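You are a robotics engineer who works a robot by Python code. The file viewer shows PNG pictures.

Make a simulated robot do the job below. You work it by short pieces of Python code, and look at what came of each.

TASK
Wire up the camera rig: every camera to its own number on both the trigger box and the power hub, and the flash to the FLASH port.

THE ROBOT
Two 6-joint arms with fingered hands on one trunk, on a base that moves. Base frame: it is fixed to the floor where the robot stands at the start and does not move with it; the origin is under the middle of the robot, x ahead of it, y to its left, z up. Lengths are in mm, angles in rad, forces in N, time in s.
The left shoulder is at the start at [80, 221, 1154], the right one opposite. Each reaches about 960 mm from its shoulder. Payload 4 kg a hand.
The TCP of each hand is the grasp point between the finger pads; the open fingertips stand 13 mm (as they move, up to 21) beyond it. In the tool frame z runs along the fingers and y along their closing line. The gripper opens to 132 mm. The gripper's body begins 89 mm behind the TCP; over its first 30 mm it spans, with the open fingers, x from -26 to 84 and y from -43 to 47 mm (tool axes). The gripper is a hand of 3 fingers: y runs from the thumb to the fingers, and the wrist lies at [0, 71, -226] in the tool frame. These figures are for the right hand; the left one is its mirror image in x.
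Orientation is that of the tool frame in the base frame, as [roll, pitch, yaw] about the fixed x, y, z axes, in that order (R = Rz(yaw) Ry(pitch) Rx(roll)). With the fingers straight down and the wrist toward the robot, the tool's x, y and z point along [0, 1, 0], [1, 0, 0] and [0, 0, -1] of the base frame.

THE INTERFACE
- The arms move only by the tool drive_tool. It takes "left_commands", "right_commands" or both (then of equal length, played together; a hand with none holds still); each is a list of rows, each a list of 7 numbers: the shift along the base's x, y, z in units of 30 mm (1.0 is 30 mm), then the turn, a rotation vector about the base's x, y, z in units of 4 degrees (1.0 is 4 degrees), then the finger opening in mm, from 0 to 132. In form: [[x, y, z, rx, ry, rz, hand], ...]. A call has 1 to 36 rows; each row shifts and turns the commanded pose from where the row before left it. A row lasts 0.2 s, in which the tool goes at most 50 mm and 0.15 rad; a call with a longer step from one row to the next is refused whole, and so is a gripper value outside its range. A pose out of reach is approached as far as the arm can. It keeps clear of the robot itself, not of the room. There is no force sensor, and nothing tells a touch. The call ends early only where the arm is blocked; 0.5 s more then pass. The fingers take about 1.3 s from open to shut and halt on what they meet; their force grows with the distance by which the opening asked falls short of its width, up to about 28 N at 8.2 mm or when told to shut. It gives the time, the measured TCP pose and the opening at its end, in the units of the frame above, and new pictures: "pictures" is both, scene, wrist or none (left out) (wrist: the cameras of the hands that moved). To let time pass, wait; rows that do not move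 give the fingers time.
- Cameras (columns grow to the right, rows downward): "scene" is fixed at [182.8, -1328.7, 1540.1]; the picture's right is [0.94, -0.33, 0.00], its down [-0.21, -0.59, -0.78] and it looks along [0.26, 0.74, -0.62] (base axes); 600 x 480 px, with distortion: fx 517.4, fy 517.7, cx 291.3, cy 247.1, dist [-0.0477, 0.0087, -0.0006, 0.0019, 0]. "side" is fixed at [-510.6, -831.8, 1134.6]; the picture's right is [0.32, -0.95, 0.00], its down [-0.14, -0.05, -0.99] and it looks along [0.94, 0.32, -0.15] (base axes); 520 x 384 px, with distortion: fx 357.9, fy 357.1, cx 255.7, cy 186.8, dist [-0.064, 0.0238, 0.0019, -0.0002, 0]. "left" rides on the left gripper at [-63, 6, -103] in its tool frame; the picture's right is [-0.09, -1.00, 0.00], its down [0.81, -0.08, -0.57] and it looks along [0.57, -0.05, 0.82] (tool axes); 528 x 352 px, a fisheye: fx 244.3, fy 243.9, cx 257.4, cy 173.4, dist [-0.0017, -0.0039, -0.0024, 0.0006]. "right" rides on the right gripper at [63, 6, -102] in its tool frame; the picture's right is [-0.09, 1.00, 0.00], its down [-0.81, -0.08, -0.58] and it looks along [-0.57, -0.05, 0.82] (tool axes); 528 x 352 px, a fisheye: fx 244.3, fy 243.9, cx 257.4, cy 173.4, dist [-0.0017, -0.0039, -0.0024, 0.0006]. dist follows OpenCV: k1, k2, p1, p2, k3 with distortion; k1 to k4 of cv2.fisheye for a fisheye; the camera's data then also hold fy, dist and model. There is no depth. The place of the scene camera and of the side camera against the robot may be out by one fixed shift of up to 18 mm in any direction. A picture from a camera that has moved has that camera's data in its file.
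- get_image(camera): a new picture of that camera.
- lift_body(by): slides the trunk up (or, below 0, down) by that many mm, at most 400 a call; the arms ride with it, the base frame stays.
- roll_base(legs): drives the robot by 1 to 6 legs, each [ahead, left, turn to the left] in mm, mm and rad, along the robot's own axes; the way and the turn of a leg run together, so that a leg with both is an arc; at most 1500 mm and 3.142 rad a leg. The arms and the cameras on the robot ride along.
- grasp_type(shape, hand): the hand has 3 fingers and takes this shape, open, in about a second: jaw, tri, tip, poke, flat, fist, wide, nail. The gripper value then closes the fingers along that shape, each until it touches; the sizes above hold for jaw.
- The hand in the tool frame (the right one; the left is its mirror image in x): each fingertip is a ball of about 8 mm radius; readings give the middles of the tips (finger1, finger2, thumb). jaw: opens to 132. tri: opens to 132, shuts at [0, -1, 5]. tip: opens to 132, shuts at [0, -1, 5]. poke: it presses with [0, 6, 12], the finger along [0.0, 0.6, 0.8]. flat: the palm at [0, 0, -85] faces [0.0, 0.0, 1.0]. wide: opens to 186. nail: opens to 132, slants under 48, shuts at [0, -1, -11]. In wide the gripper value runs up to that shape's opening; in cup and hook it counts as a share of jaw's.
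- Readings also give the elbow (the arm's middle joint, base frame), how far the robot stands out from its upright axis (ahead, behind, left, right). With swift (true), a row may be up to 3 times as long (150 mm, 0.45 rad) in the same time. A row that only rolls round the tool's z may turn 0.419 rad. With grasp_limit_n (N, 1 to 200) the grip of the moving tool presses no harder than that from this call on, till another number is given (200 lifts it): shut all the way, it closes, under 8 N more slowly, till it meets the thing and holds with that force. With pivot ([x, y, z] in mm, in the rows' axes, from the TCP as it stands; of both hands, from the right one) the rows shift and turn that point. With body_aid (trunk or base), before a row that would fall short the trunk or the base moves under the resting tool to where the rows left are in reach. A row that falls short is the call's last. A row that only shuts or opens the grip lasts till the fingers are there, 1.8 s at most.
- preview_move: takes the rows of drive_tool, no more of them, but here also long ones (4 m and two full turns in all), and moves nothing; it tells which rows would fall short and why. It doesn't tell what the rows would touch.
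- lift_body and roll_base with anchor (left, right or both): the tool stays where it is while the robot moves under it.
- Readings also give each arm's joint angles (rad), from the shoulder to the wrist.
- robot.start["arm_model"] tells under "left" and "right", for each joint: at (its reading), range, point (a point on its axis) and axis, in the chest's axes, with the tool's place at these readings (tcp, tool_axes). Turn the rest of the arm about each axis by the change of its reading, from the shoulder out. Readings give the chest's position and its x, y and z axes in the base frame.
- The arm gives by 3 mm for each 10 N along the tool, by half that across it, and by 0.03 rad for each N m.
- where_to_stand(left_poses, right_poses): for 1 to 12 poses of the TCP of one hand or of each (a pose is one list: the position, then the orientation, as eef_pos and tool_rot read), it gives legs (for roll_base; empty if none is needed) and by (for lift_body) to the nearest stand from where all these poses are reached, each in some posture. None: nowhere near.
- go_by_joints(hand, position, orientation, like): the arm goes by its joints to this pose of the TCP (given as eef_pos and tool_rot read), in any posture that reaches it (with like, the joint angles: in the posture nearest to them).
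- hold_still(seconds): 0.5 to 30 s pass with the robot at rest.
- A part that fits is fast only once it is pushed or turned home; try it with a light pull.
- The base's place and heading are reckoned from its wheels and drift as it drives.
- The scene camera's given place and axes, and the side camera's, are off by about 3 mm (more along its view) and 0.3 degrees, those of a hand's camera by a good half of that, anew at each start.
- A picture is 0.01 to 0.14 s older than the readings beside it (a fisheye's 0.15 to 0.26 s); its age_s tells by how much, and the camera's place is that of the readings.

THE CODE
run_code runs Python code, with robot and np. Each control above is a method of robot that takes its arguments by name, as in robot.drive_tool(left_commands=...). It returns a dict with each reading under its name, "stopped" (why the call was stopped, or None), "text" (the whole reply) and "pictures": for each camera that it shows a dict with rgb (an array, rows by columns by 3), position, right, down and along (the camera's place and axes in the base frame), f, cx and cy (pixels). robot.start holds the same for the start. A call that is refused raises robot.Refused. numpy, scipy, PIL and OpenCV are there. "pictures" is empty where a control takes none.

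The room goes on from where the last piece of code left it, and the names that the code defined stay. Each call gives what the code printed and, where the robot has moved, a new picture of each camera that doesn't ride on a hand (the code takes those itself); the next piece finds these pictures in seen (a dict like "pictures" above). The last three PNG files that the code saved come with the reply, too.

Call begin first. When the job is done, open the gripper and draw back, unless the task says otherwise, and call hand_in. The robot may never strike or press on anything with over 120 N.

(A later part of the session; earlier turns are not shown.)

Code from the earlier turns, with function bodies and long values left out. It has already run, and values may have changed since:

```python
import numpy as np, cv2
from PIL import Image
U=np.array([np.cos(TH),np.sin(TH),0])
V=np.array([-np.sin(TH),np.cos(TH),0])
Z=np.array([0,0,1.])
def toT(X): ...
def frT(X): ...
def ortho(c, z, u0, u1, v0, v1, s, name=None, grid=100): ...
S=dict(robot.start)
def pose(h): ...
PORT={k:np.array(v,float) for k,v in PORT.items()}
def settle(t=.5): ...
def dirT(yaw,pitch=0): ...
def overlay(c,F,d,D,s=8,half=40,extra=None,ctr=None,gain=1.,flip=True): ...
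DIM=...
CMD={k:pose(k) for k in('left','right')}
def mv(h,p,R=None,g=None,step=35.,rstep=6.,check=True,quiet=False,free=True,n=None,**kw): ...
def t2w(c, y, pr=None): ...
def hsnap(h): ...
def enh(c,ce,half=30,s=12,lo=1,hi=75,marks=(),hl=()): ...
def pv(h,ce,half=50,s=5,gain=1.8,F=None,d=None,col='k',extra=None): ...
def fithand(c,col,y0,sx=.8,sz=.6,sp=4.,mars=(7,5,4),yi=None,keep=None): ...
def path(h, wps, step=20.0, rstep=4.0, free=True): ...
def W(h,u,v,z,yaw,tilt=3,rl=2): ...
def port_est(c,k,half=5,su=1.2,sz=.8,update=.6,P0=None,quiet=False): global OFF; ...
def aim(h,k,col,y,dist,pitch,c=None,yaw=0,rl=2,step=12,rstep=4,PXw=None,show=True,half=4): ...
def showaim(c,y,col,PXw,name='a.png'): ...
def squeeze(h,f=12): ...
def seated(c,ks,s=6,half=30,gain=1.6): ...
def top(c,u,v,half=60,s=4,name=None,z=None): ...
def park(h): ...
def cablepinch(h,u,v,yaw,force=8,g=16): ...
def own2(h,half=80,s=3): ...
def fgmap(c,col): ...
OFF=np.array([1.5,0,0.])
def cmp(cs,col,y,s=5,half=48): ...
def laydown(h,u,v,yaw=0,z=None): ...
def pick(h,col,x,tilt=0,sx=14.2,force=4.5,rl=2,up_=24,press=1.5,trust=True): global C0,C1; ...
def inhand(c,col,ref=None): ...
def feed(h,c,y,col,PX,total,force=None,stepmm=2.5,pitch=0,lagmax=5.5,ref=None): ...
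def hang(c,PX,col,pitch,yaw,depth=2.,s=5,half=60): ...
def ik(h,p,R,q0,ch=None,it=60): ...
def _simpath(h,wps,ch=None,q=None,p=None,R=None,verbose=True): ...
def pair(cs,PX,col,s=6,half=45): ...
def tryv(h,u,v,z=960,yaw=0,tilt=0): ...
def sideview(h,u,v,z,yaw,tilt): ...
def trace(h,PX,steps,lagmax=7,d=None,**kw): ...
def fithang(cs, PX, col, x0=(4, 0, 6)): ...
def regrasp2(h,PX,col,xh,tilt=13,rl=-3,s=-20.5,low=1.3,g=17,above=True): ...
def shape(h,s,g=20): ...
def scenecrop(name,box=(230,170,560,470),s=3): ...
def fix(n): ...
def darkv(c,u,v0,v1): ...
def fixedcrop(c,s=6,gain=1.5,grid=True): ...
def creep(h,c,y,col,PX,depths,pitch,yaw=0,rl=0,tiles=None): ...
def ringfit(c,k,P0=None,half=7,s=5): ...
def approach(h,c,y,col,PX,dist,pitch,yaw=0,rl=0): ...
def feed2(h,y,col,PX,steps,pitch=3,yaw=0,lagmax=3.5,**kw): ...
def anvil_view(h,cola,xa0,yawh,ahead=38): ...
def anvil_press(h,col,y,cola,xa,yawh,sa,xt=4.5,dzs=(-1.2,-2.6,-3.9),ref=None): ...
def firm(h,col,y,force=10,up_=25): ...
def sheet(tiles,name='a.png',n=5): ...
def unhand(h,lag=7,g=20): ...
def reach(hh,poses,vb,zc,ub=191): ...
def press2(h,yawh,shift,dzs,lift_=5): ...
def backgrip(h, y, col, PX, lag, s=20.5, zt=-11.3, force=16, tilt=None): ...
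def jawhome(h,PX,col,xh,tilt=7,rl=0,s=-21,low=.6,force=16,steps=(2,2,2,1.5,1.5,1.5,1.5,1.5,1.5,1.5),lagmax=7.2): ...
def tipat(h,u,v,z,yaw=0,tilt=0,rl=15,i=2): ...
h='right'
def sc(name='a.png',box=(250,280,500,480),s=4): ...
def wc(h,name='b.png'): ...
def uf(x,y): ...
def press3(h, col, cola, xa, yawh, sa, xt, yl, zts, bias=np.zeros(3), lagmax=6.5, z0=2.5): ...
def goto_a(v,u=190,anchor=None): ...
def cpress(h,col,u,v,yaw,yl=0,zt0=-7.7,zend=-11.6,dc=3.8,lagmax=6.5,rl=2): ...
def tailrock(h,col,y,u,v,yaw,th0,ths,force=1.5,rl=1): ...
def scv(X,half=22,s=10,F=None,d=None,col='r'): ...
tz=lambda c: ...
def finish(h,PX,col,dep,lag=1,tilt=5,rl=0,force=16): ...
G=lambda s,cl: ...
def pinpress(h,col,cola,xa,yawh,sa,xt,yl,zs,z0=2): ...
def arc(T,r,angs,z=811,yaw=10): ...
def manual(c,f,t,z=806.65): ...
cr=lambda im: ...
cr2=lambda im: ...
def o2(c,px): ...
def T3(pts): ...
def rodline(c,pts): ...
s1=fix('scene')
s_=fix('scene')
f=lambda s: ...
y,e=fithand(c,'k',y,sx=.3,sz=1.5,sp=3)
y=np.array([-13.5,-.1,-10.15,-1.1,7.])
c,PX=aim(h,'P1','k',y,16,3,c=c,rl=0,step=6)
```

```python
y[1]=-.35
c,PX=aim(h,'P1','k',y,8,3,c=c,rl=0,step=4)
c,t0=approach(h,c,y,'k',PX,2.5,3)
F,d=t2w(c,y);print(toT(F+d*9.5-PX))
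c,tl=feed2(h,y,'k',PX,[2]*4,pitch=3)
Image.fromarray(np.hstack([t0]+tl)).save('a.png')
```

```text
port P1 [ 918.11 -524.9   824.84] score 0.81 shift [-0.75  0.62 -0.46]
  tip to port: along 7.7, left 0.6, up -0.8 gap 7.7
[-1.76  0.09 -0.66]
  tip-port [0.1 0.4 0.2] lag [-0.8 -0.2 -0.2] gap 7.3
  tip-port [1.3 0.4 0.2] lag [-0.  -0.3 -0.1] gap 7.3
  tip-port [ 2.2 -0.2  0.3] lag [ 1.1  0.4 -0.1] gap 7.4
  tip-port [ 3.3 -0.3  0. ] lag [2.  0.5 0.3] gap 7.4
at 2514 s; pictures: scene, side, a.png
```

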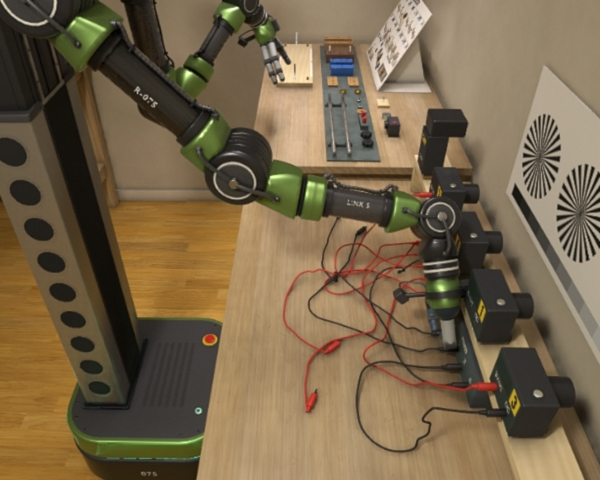

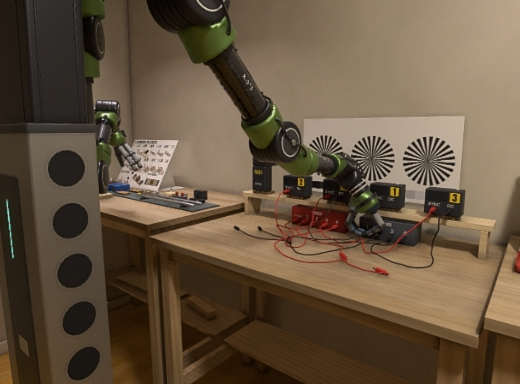

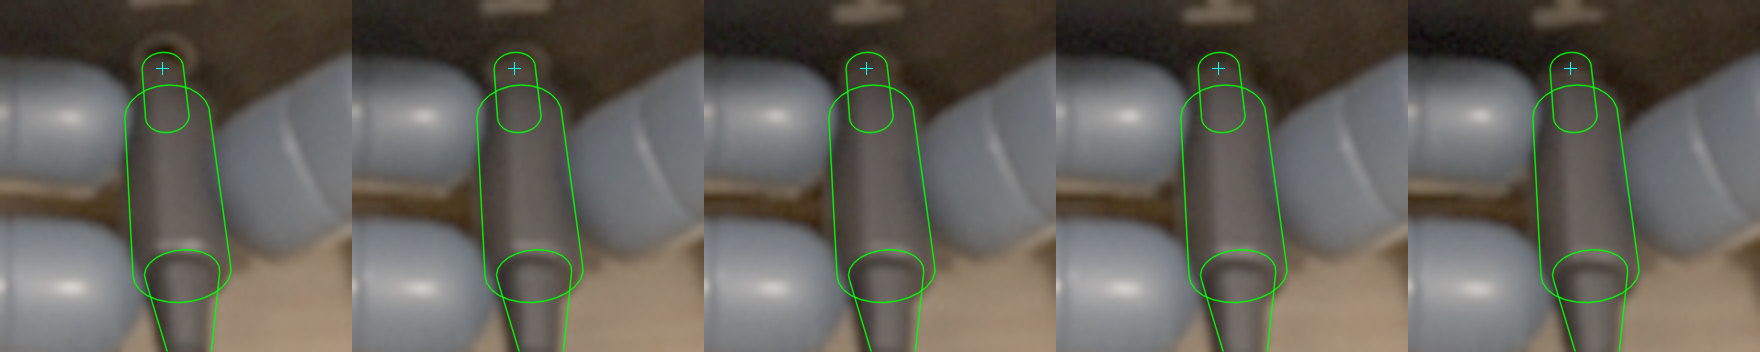

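```python
c=hsnap(h)
F,d=t2w(c,y)
Image.fromarray(np.hstack([enh(c,F+d*2,s=10,half=30,marks=[PX]),cv2.resize(fixedcrop(c,s=5,gain=2.0),(450,600)),scv(PX-U*15,half=20,s=15)])).save('a.png')
print(toT(pose(h)[0]-PX),S['right_fingertips'])
```

```text
[-17.06  -0.15 -13.44] [[12.0, 11.2, -10.7], [-12.5, 10.5, -11.2], [0.3, -11.7, -11.8]]
at 2514 s; pictures: a.png
```

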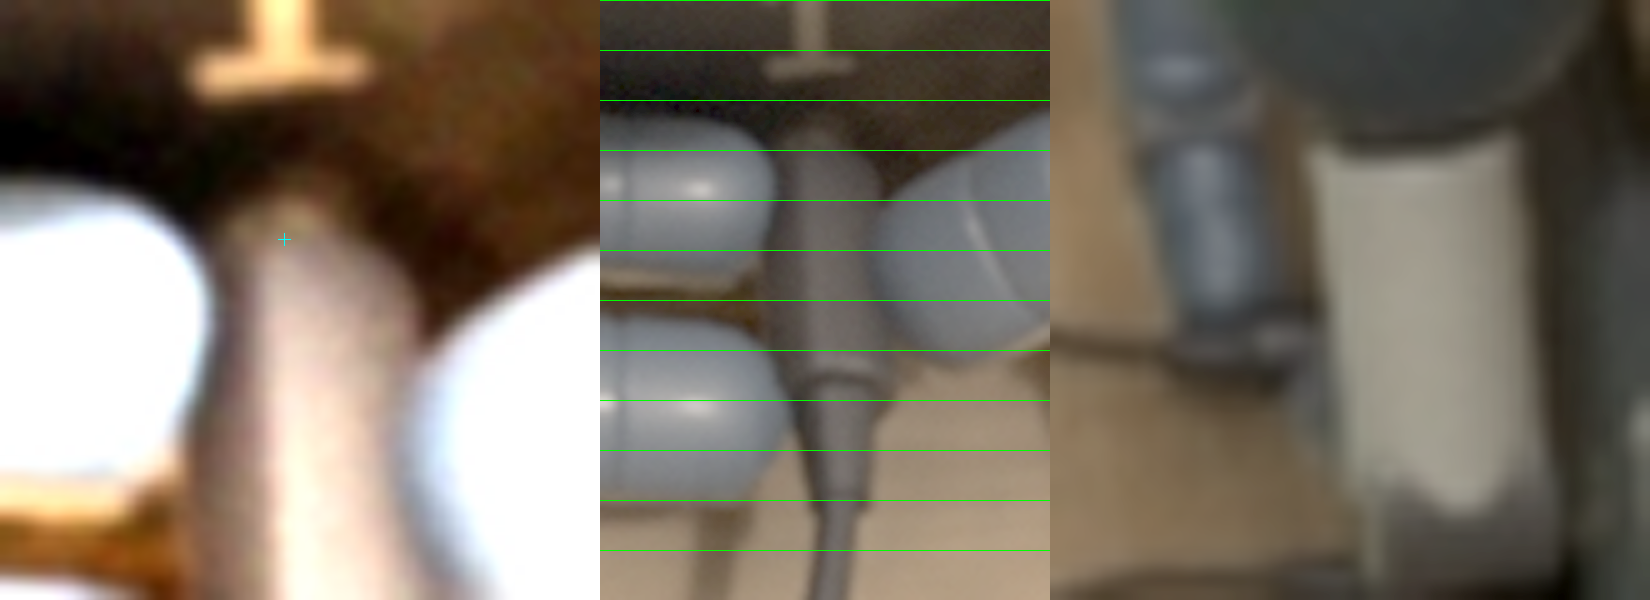

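```python
c,tl=feed2(h,y,'k',PX,[1.5]*2,pitch=1,lagmax=3.8)
Image.fromarray(np.hstack(tl+[cv2.resize(fixedcrop(c,s=4,gain=2.0),(264,352))])).save('a.png');print(toT(pose(h)[0]-PX))
```

```text
tip-port [ 4.3 -0.  -0.6] lag [2.5 0.2 0.8] gap 7.4
  tip-port [ 4.9 -0.9 -0.6] lag [3.5 1.  0.9] gap 7.4
[-16.5   -0.79 -12.94]
at 2516 s; pictures: scene, side, a.png
```

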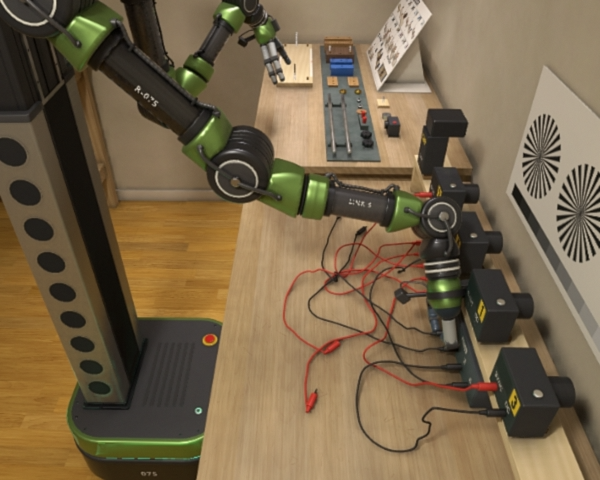

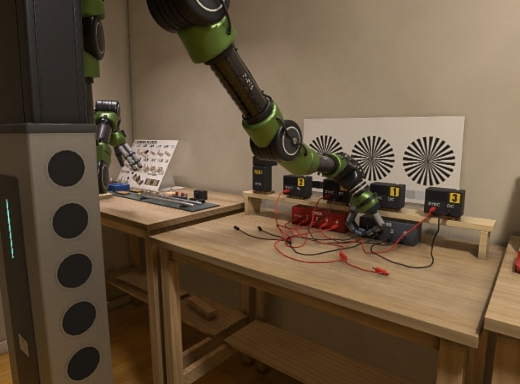

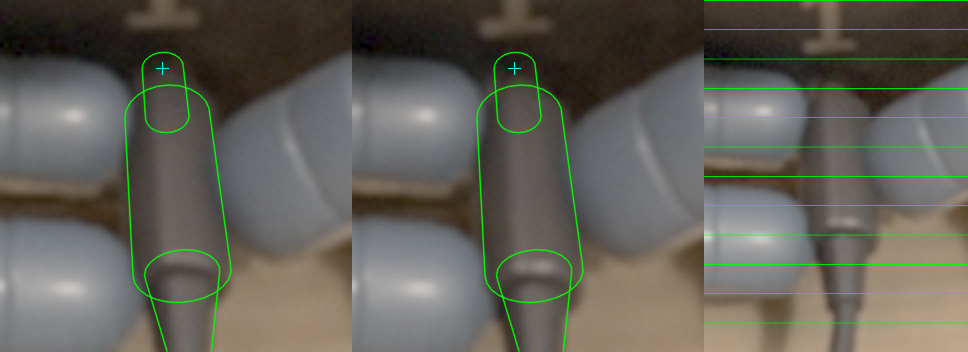

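```python
xh,t=finish(h,PX,'k',4.5,3.5)
print(xh)
Image.fromarray(np.hstack([t,scv(PX-U*15,half=22,s=10,F=PX-U*5,d=U,col='k')])).save('a.png');c=wc(h)
```

```text
path end [ 878.77 -524.34  849.  ] gap 20.0 t 2520.2
hang depth,yaw,pitch,dv,dz [ 7.65 -2.73 27.01 -0.68 -0.71] 0.37
[ 7.65 -2.73 27.01 -0.68 -0.71]
at 2524 s; pictures: scene, side, a.png, b.png
```

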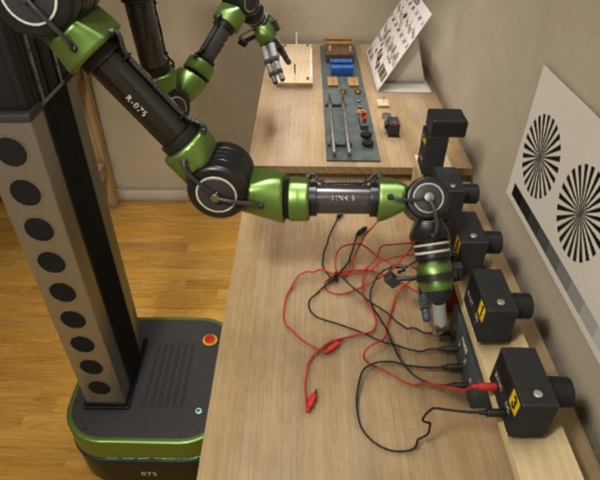

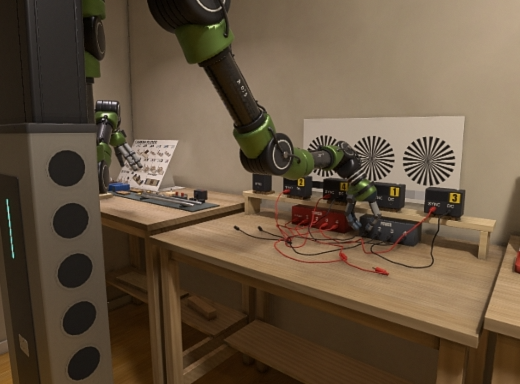

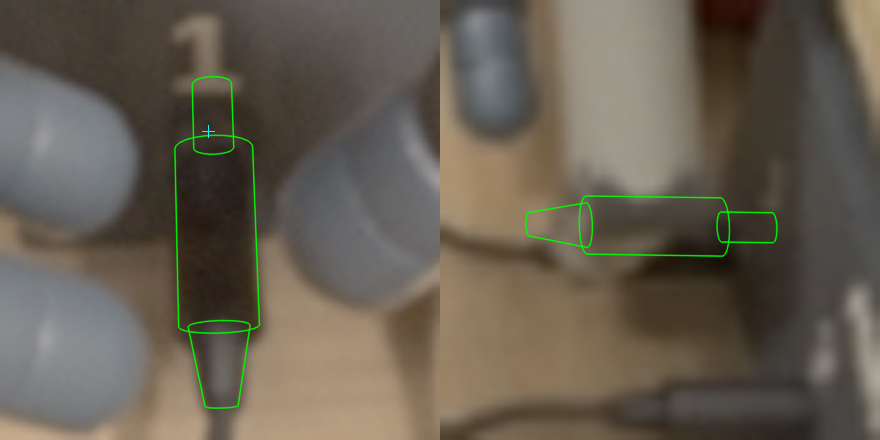

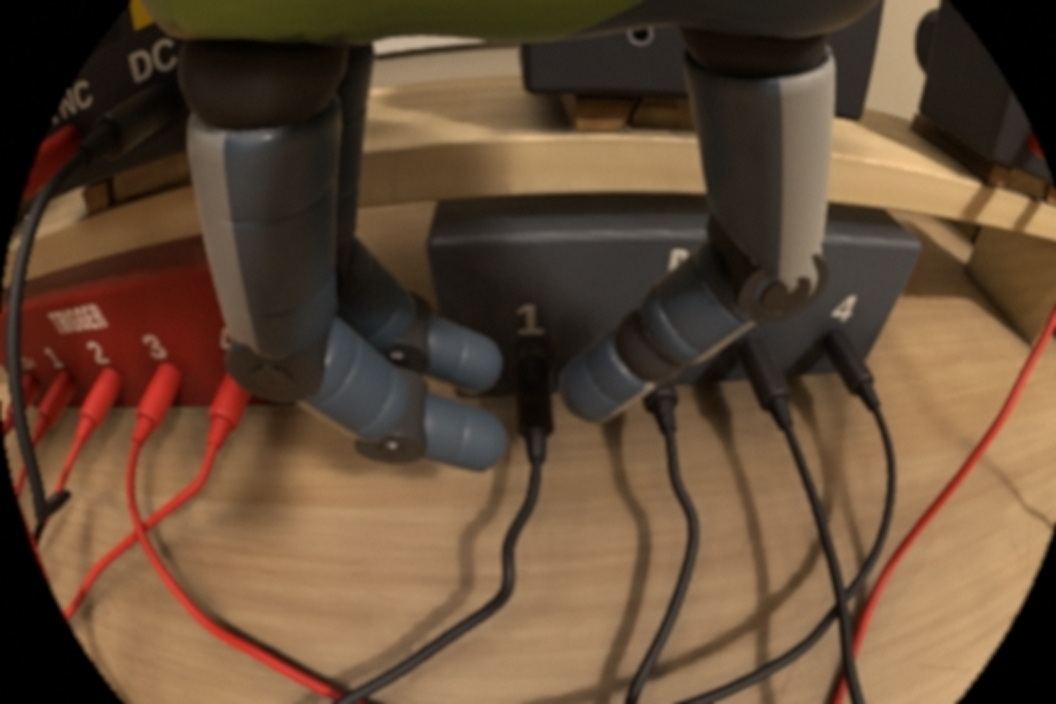

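```python
p,R=CMD[h];mv(h,p-U*50+Z*15,R,step=12,quiet=True);settle();c=wc(h)
s_=fix('scene')
P2=frT(PORT['P2']+OFF)
ts=[overlay(s_,PX-dirT(0,pp)*(9.5-dd),dirT(0,pp),DIM['k'],s=12,half=22,ctr=PX-U*15-V*15,gain=1.5) for dd,pp in[(4,6),(4,14)]]
ts.append(overlay(s_,P2,U,DIM['k'],s=12,half=22,ctr=PX-U*15-V*15,gain=1.5))
Image.fromarray(np.hstack(ts)).save('a.png')
```

```text
at 2526 s; pictures: scene, side, b.png, a.png
```

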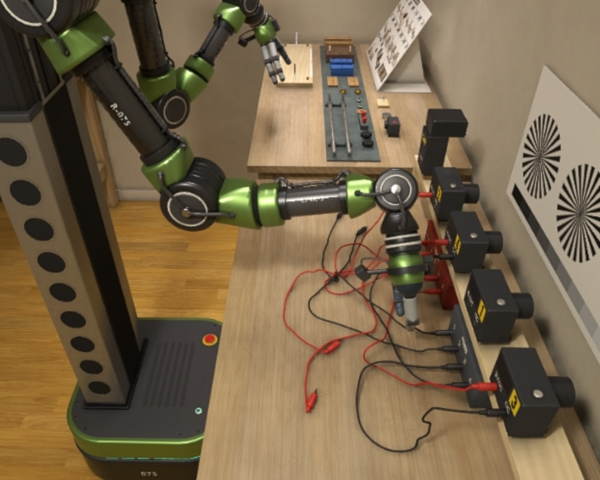

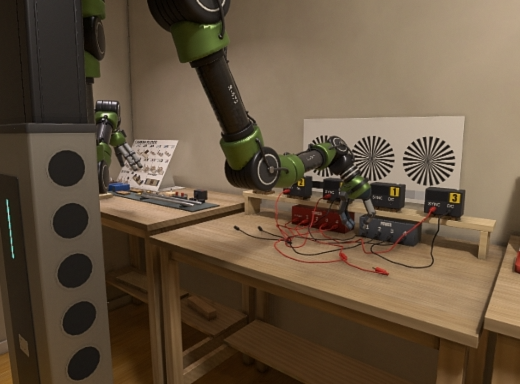

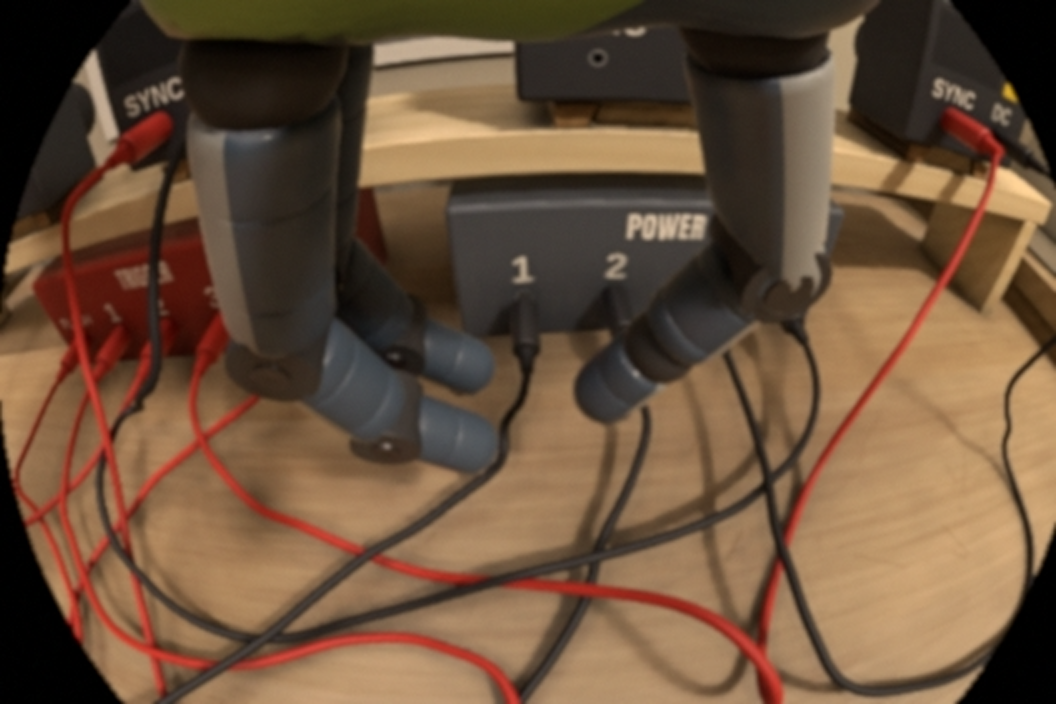

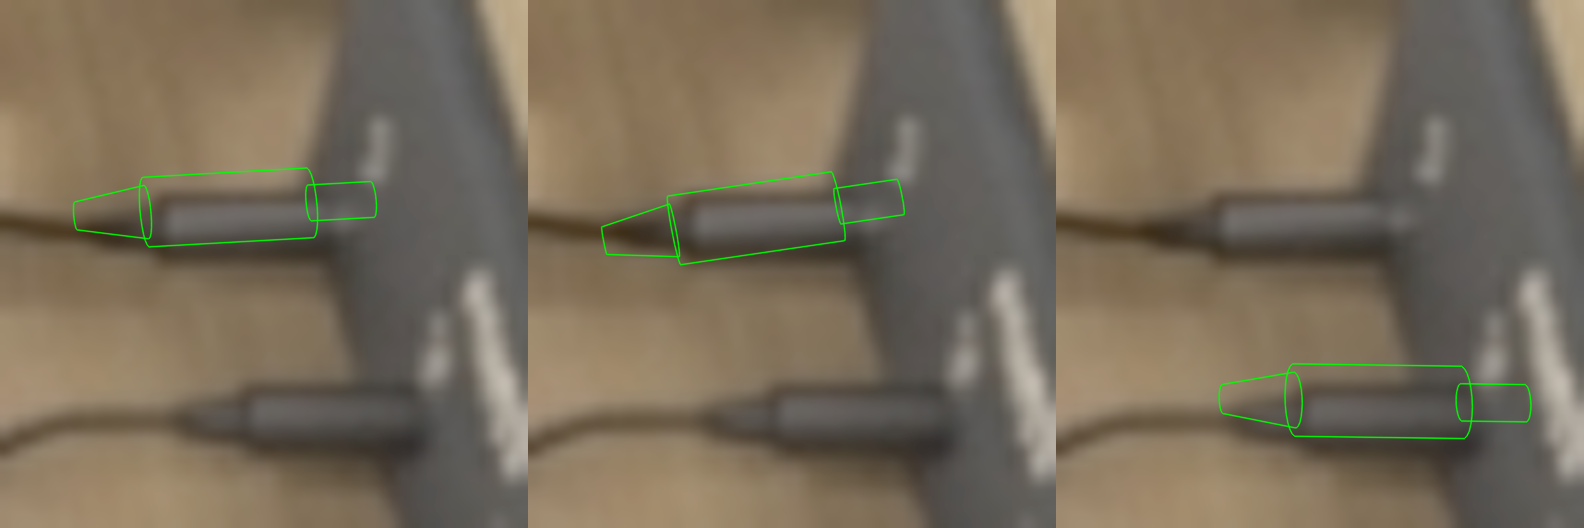

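```python
lag,tl=jawhome(h,PX,'k',[4.2,0,3.5],tilt=7,low=.3)
H=min(t.shape[0] for t in tl);Image.fromarray(np.hstack([t[:H] for t in tl])).save('a.png');print(lag)
```

```text
path end [ 891.73 -524.7   827.3 ] gap 18.1 t 2528.6
  regrasp err [ 0.51 -0.27 -0.2 ] cmd-pose [-0.39  0.18  0.17]
  gap 5.6 [[12.1, 11.8, 5.0], [-11.3, 11.8, 6.8], [0.4, -10.7, 3.9]]
  cmd -24.7 tcp -26.8 lag [2.1 0.5 0.2] gap 5.6
  cmd -22.7 tcp -26.5 lag [3.9 0.4 0.2] gap 5.6
  cmd -20.7 tcp -24.6 lag [ 3.9  1.3 -0.3] gap 5.6
  cmd -19.2 tcp -23.8 lag [4.6 0.1 1.3] gap 5.6
  cmd -17.7 tcp -23.3 lag [5.6 0.2 1.8] gap 5.6
  cmd -16.2 tcp -20.9 lag [4.8 0.2 1.4] gap 5.6
  cmd -14.7 tcp -20.9 lag [6.2 0.3 1.4] gap 5.6
  cmd -13.2 tcp -22.3 lag [ 9.1  0.4 -0.8] gap 5.6
  gap 5.6 [[12.1, 11.8, 5.0], [-11.3, 11.8, 6.8], [-0.3, -9.8, 4.5]]
9.085841479137093
at 2538 s; pictures: scene, side, a.png
```

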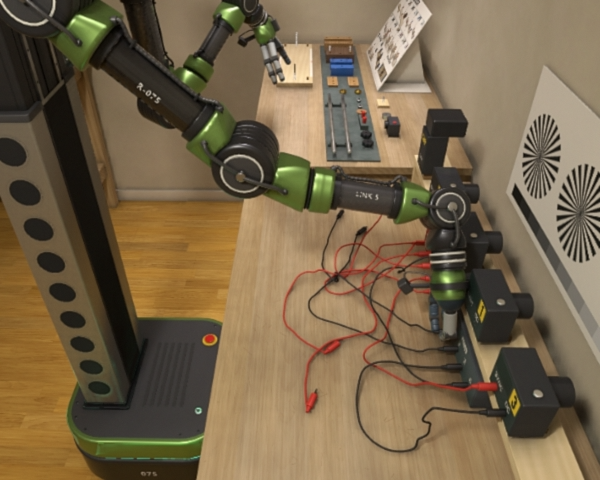

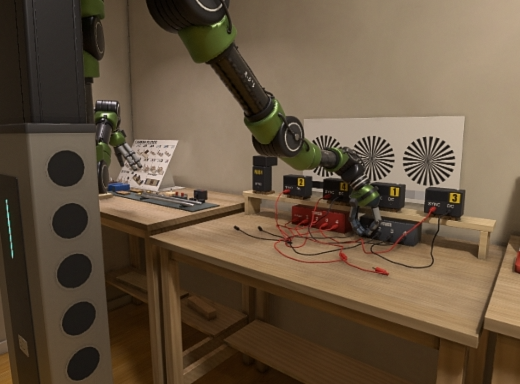

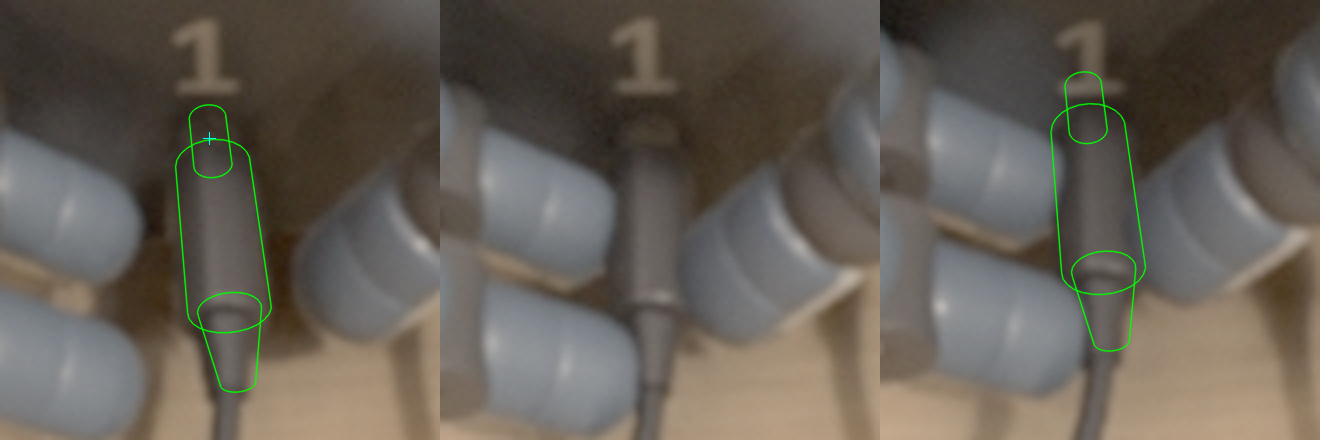

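```python
unhand(h,lag=7.5);settle();c=hsnap(h);t1=seated(c,['P1'],s=8,half=33)
p,R=CMD[h];mv(h,p-U*50+Z*15,R,step=12,quiet=True);settle();c=wc(h)
s_=fix('scene')
ts=[overlay(s_,frT(PORT[k]+OFF),U,DIM['k'],s=12,half=22,ctr=PX-U*15-V*15,gain=1.5) for k in('P1','P2')]
Image.fromarray(np.hstack(t1+ts)).save('a.png')
```

```text
path end [ 867.02 -525.76  867.5 ] gap 21.2 t 2544.3
at 2547 s; pictures: scene, side, b.png, a.png
```

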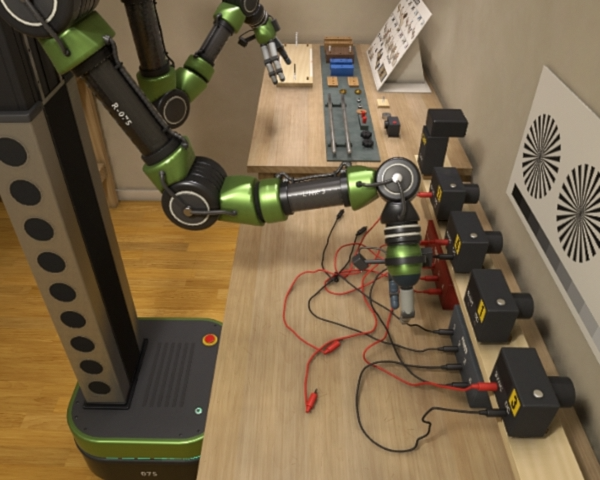

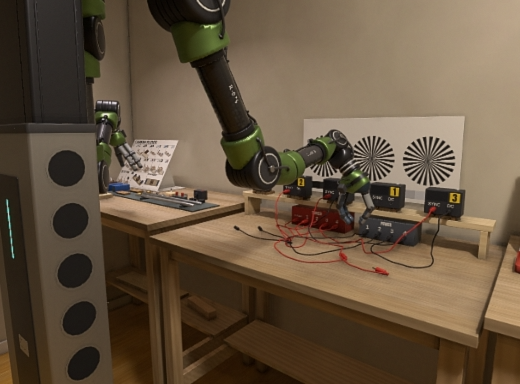

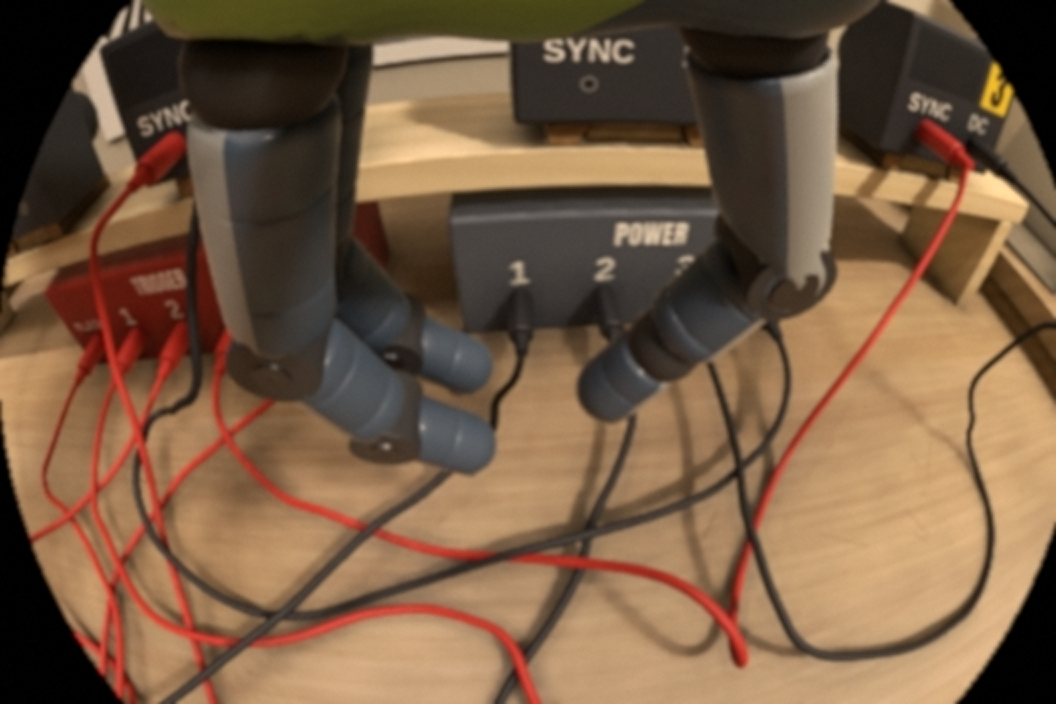

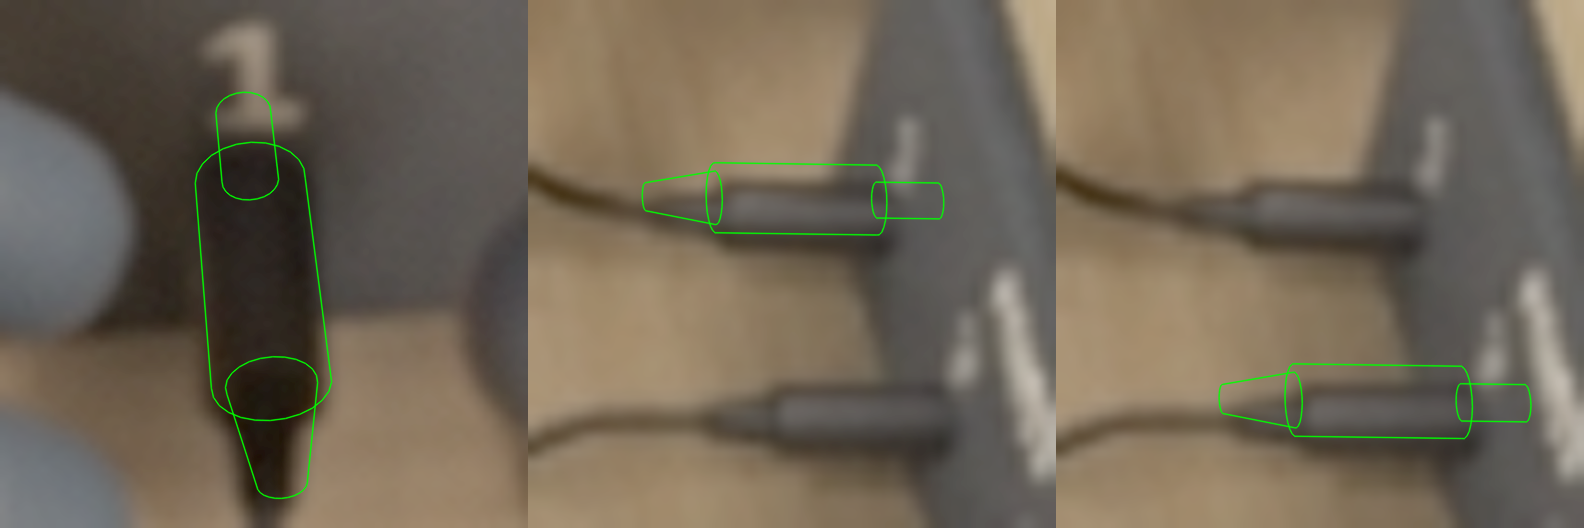

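```python
tl=[];cs={}
for k in('P1','P2','P3','P4'):
    X=PORT[k]+OFF
    mv(h,*W(h,868,X[1],868,0,5,0),step=12,quiet=True);settle();c=hsnap(h);cs[k]=c
    # view resampled on the plug's own level
    im=ortho(c,825.3,X[0]-52,X[0]+22,X[1]-18,X[1]+18,9,grid=0);im=(255*(im/255.)**(1/2.)).astype(np.uint8).copy()
    for uu in range(-50,21,10): cv2.line(im,(0,int((22-uu)*9)),(60,int((22-uu)*9)),(0,255,0),1)
    tl.append(im)
Image.fromarray(np.hstack(tl)).save('a.png')
```

```text
at 2555 s; pictures: scene, side, a.png
```

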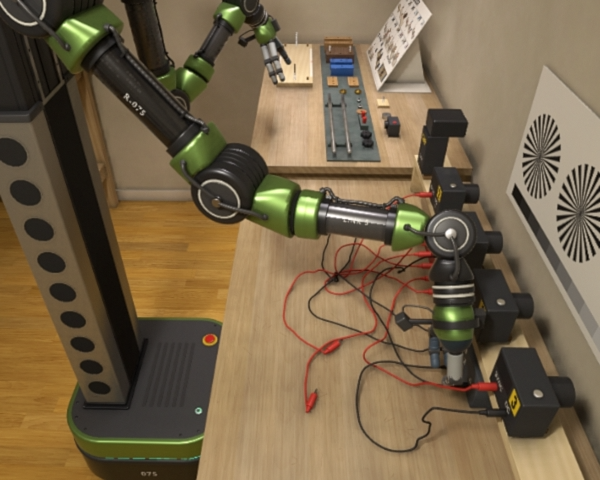

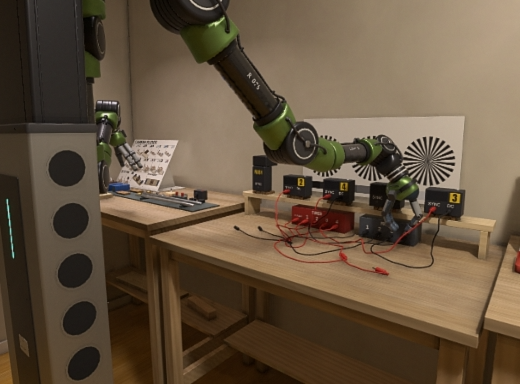

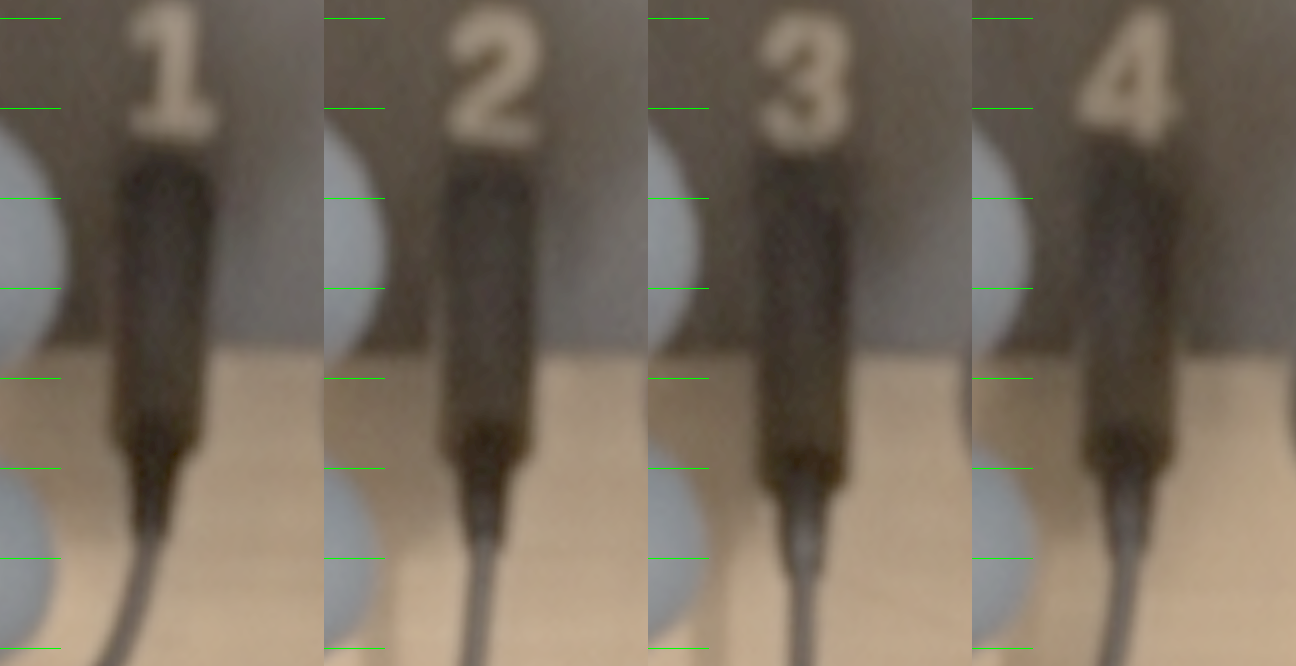

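```python
PX3=frT(PORT['P3']+OFF);print(toT(PX3),toT(PX))
c,t0=regrasp2(h,PX3,'k',[6.3,0,2],tilt=8,rl=7,s=-21,low=.3,g=17)
c=wc(h);Image.fromarray(t0).save('a.png')
```

```text
[ 918.17 -605.97  825.3 ] [ 918.11 -524.9   824.84]
path end [ 893.93 -606.45  830.  ] gap 17.5 t 2557.9
  regrasp err [ 0.35 -0.95 -1.74] cmd-pose [0.97 0.4  0.61]
at 2559 s; pictures: scene, side, b.png, a.png
```

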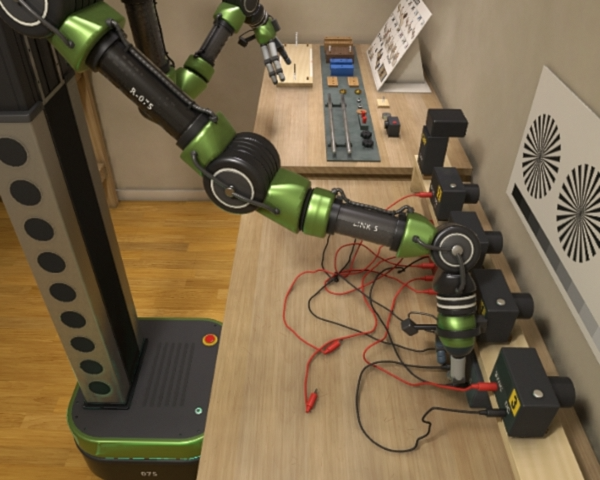

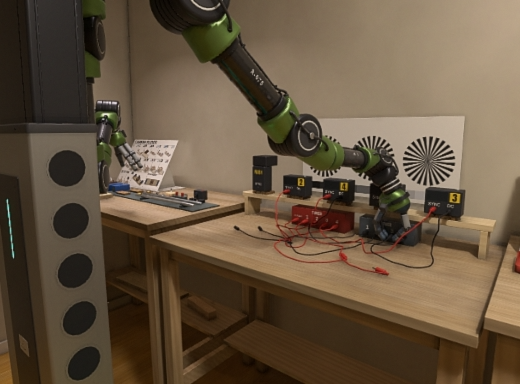

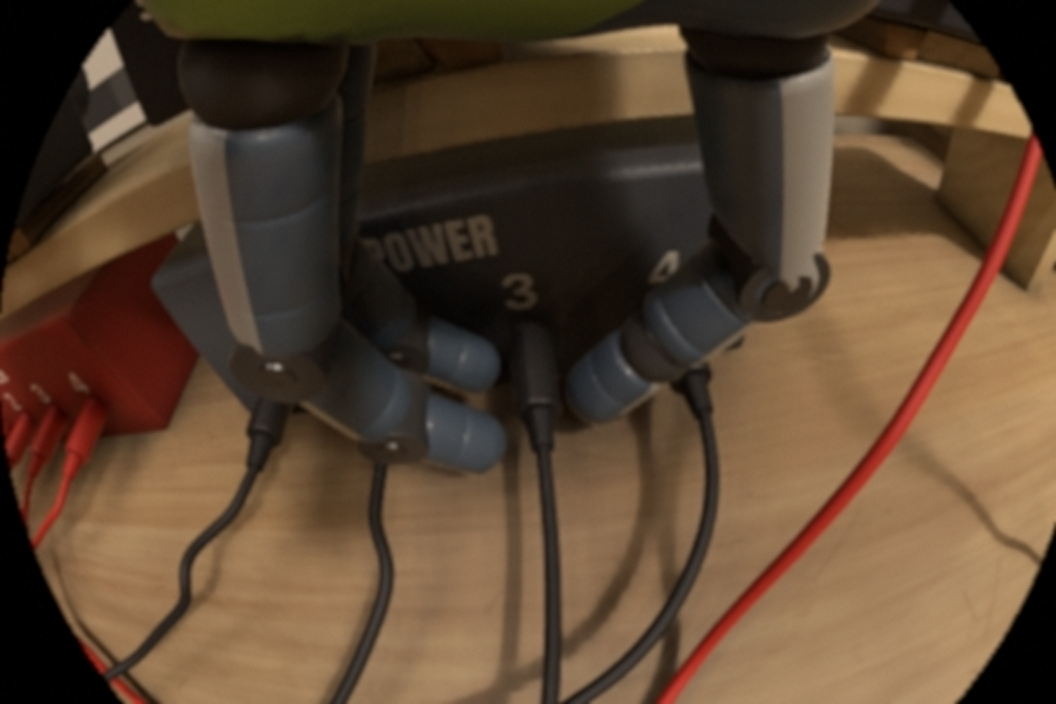

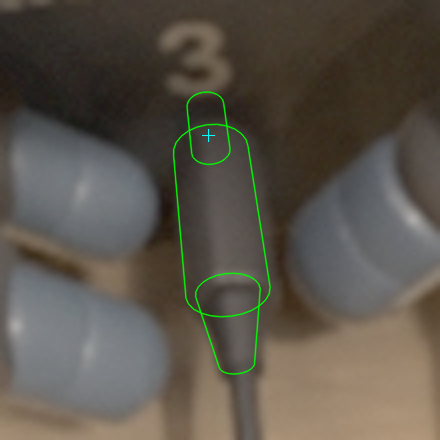

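```python
p,R=CMD[h];mv(h,p+Z*1.0,R,step=1.3,free=False,quiet=True,check=False);settle()
squeeze(h,16);settle();t1=pv(h,PX3-U*16,half=55,s=4)
lag=trace(h,PX3,(2,2,1.5,1.5,1.5,1.5,1.2,1.2),lagmax=7.5);settle();t2=pv(h,PX3-U*16,half=55,s=4,F=PX3,d=U,col='k')
Image.fromarray(np.hstack([t1,t2])).save('a.png')
```

```text
gap 7.7 [[12.5, 8.9, 4.3], [-11.9, 11.3, 5.1], [-0.1, -10.2, 3.4]]
  cmd -21.5 tcp -23.7 lag [2.2 0.2 0.3] gap 7.8
  cmd -19.5 tcp -24.4 lag [ 4.9 -0.   0.7] gap 7.8
  cmd -18.0 tcp -22.1 lag [ 4.2 -0.3  1. ] gap 8.0
  cmd -16.5 tcp -21.0 lag [4.5 1.2 0.7] gap 8.0
  cmd -15.0 tcp -20.7 lag [5.7 1.6 0.8] gap 8.0
  cmd -13.5 tcp -20.4 lag [6.9 1.4 0.5] gap 8.0
  cmd -12.3 tcp -20.3 lag [8.1 1.4 0.6] gap 8.1
  gap 8.1 [[12.2, 10.5, 5.1], [-11.9, 11.3, 5.1], [-0.1, -10.2, 3.4]]
at 2569 s; pictures: scene, side, a.png
```

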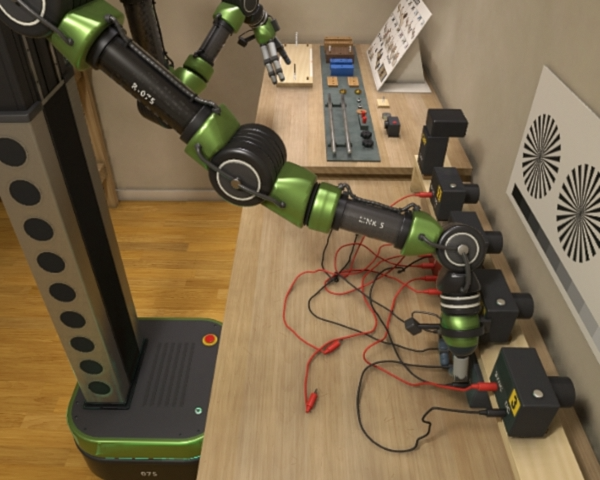

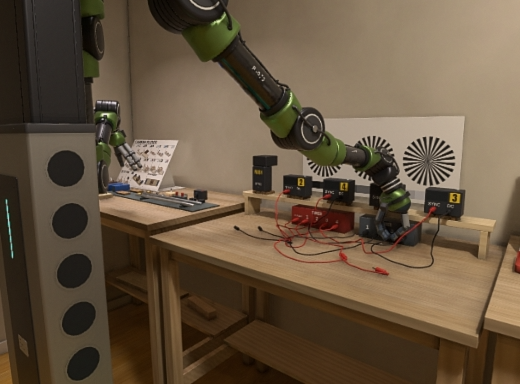

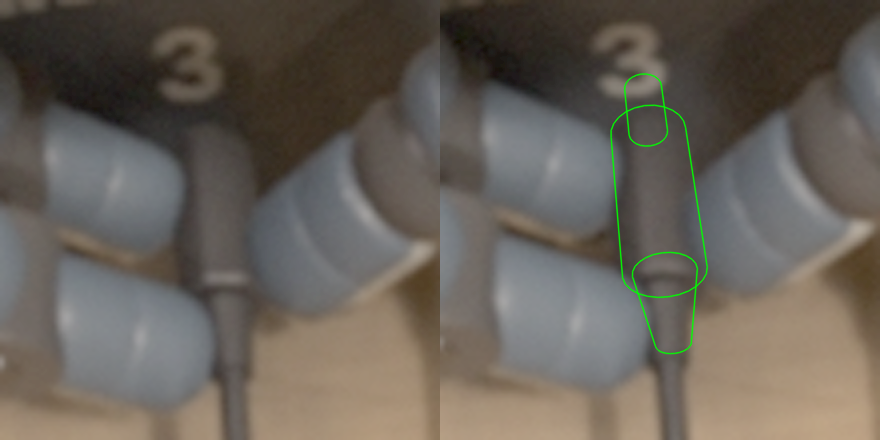

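```python
unhand(h,lag=7.5,g=17)
def lineup(h,ks,u=868,z=None,tilt=5,gam=2.):
    tl=[]
    for k in ks:
        X=PORT[k]+OFF
        mv(h,*W(h,u,X[1],X[2]+43 if z is None else z,0,tilt,0),step=12,quiet=True);settle();c=hsnap(h)
        im=ortho(c,X[2],X[0]-52,X[0]+22,X[1]-18,X[1]+18,9,grid=0);im=(255*(im/255.)**(1/gam)).astype(np.uint8).copy()
        for uu in range(-50,21,10): cv2.line(im,(0,int((22-uu)*9)),(60,int((22-uu)*9)),(0,255,0),1)
        tl.append(im)
    return tl
tl=lineup(h,['P4','P3','P2','P1'])
Image.fromarray(np.hstack(tl[::-1])).save('a.png')
```

```text
path end [ 867.83 -607.5   866.4 ] gap 16.9 t 2574.1
at 2581 s; pictures: scene, side, a.png
```

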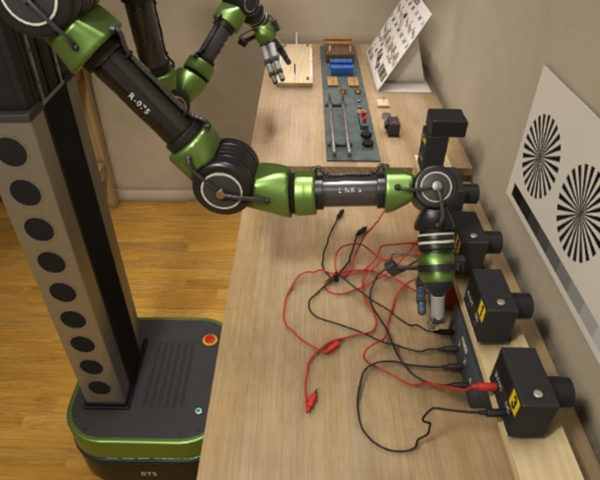

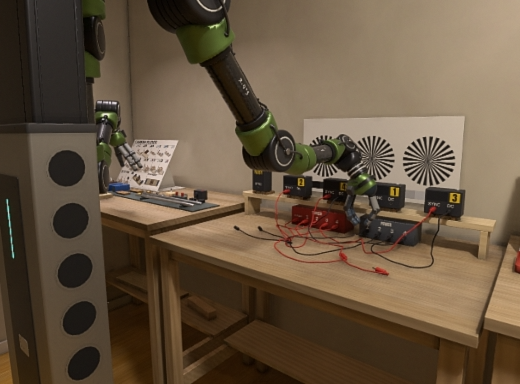

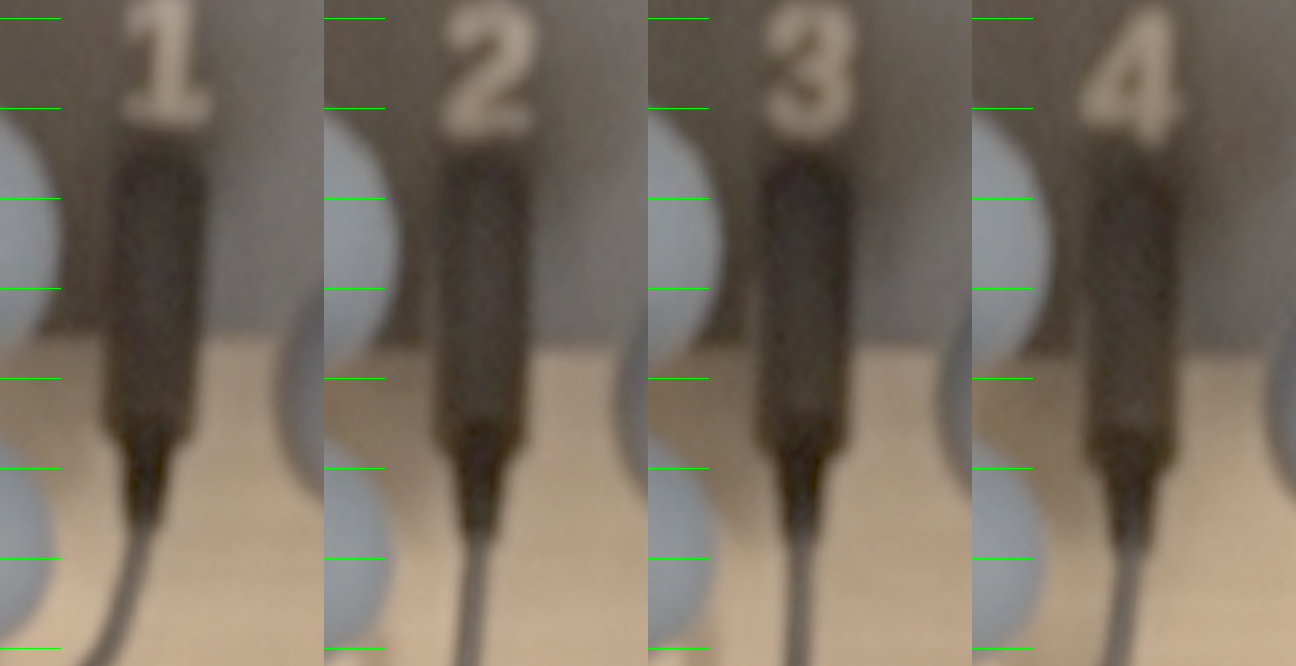

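```python
PX4=frT(PORT['P4']+OFF)
mv(h,*W(h,868,toT(PX4)[1],868,0,8,5),step=15,quiet=True)
c,t0=regrasp2(h,PX4,'k',[8.5,0,1.5],tilt=8,rl=6,s=-22,low=.3,g=17)
squeeze(h,16);settle();t1=pv(h,PX4-U*16,half=55,s=4)
lag=trace(h,PX4,(2,1.5,1.5,1.5,1.2,1.2,1),lagmax=7.3);settle();t2=pv(h,PX4-U*16,half=55,s=4,F=PX4,d=U,col='k')
Image.fromarray(np.hstack([t0,t1,t2])).save('b.png')
unhand(h,lag=min(lag,7.5),g=17)
tl=lineup(h,['P4','P3','P2'])
Image.fromarray(np.hstack(tl[::-1])).save('a.png')
```

```text
path end [ 893.17 -646.48  828.4 ] gap 16.9 t 2585.5
  regrasp err [-0.68 -0.52 -0.38] cmd-pose [1.32 0.83 0.42]
  gap 7.7 [[11.4, 9.9, 3.6], [-12.4, 11.5, 5.8], [0.2, -10.7, 3.0]]
  cmd -21.0 tcp -22.9 lag [ 1.9 -0.6  0.7] gap 7.8
  cmd -19.5 tcp -22.2 lag [ 2.7  0.1 -0.4] gap 7.8
  cmd -18.0 tcp -22.4 lag [ 4.4 -0.3  1.6] gap 8.3
  cmd -16.5 tcp -21.8 lag [ 5.3 -0.2  1.8] gap 8.3
  cmd -15.3 tcp -21.9 lag [6.7 0.6 0.5] gap 8.3
  cmd -14.1 tcp -21.6 lag [7.6 0.8 0.6] gap 8.4
  gap 8.3 [[11.4, 9.9, 3.6], [-12.4, 11.5, 5.8], [0.2, -10.7, 3.0]]
path end [ 865.71 -646.76  867.1 ] gap 15.6 t 2599.3
at 2604 s; pictures: scene, side, b.png, a.png
```

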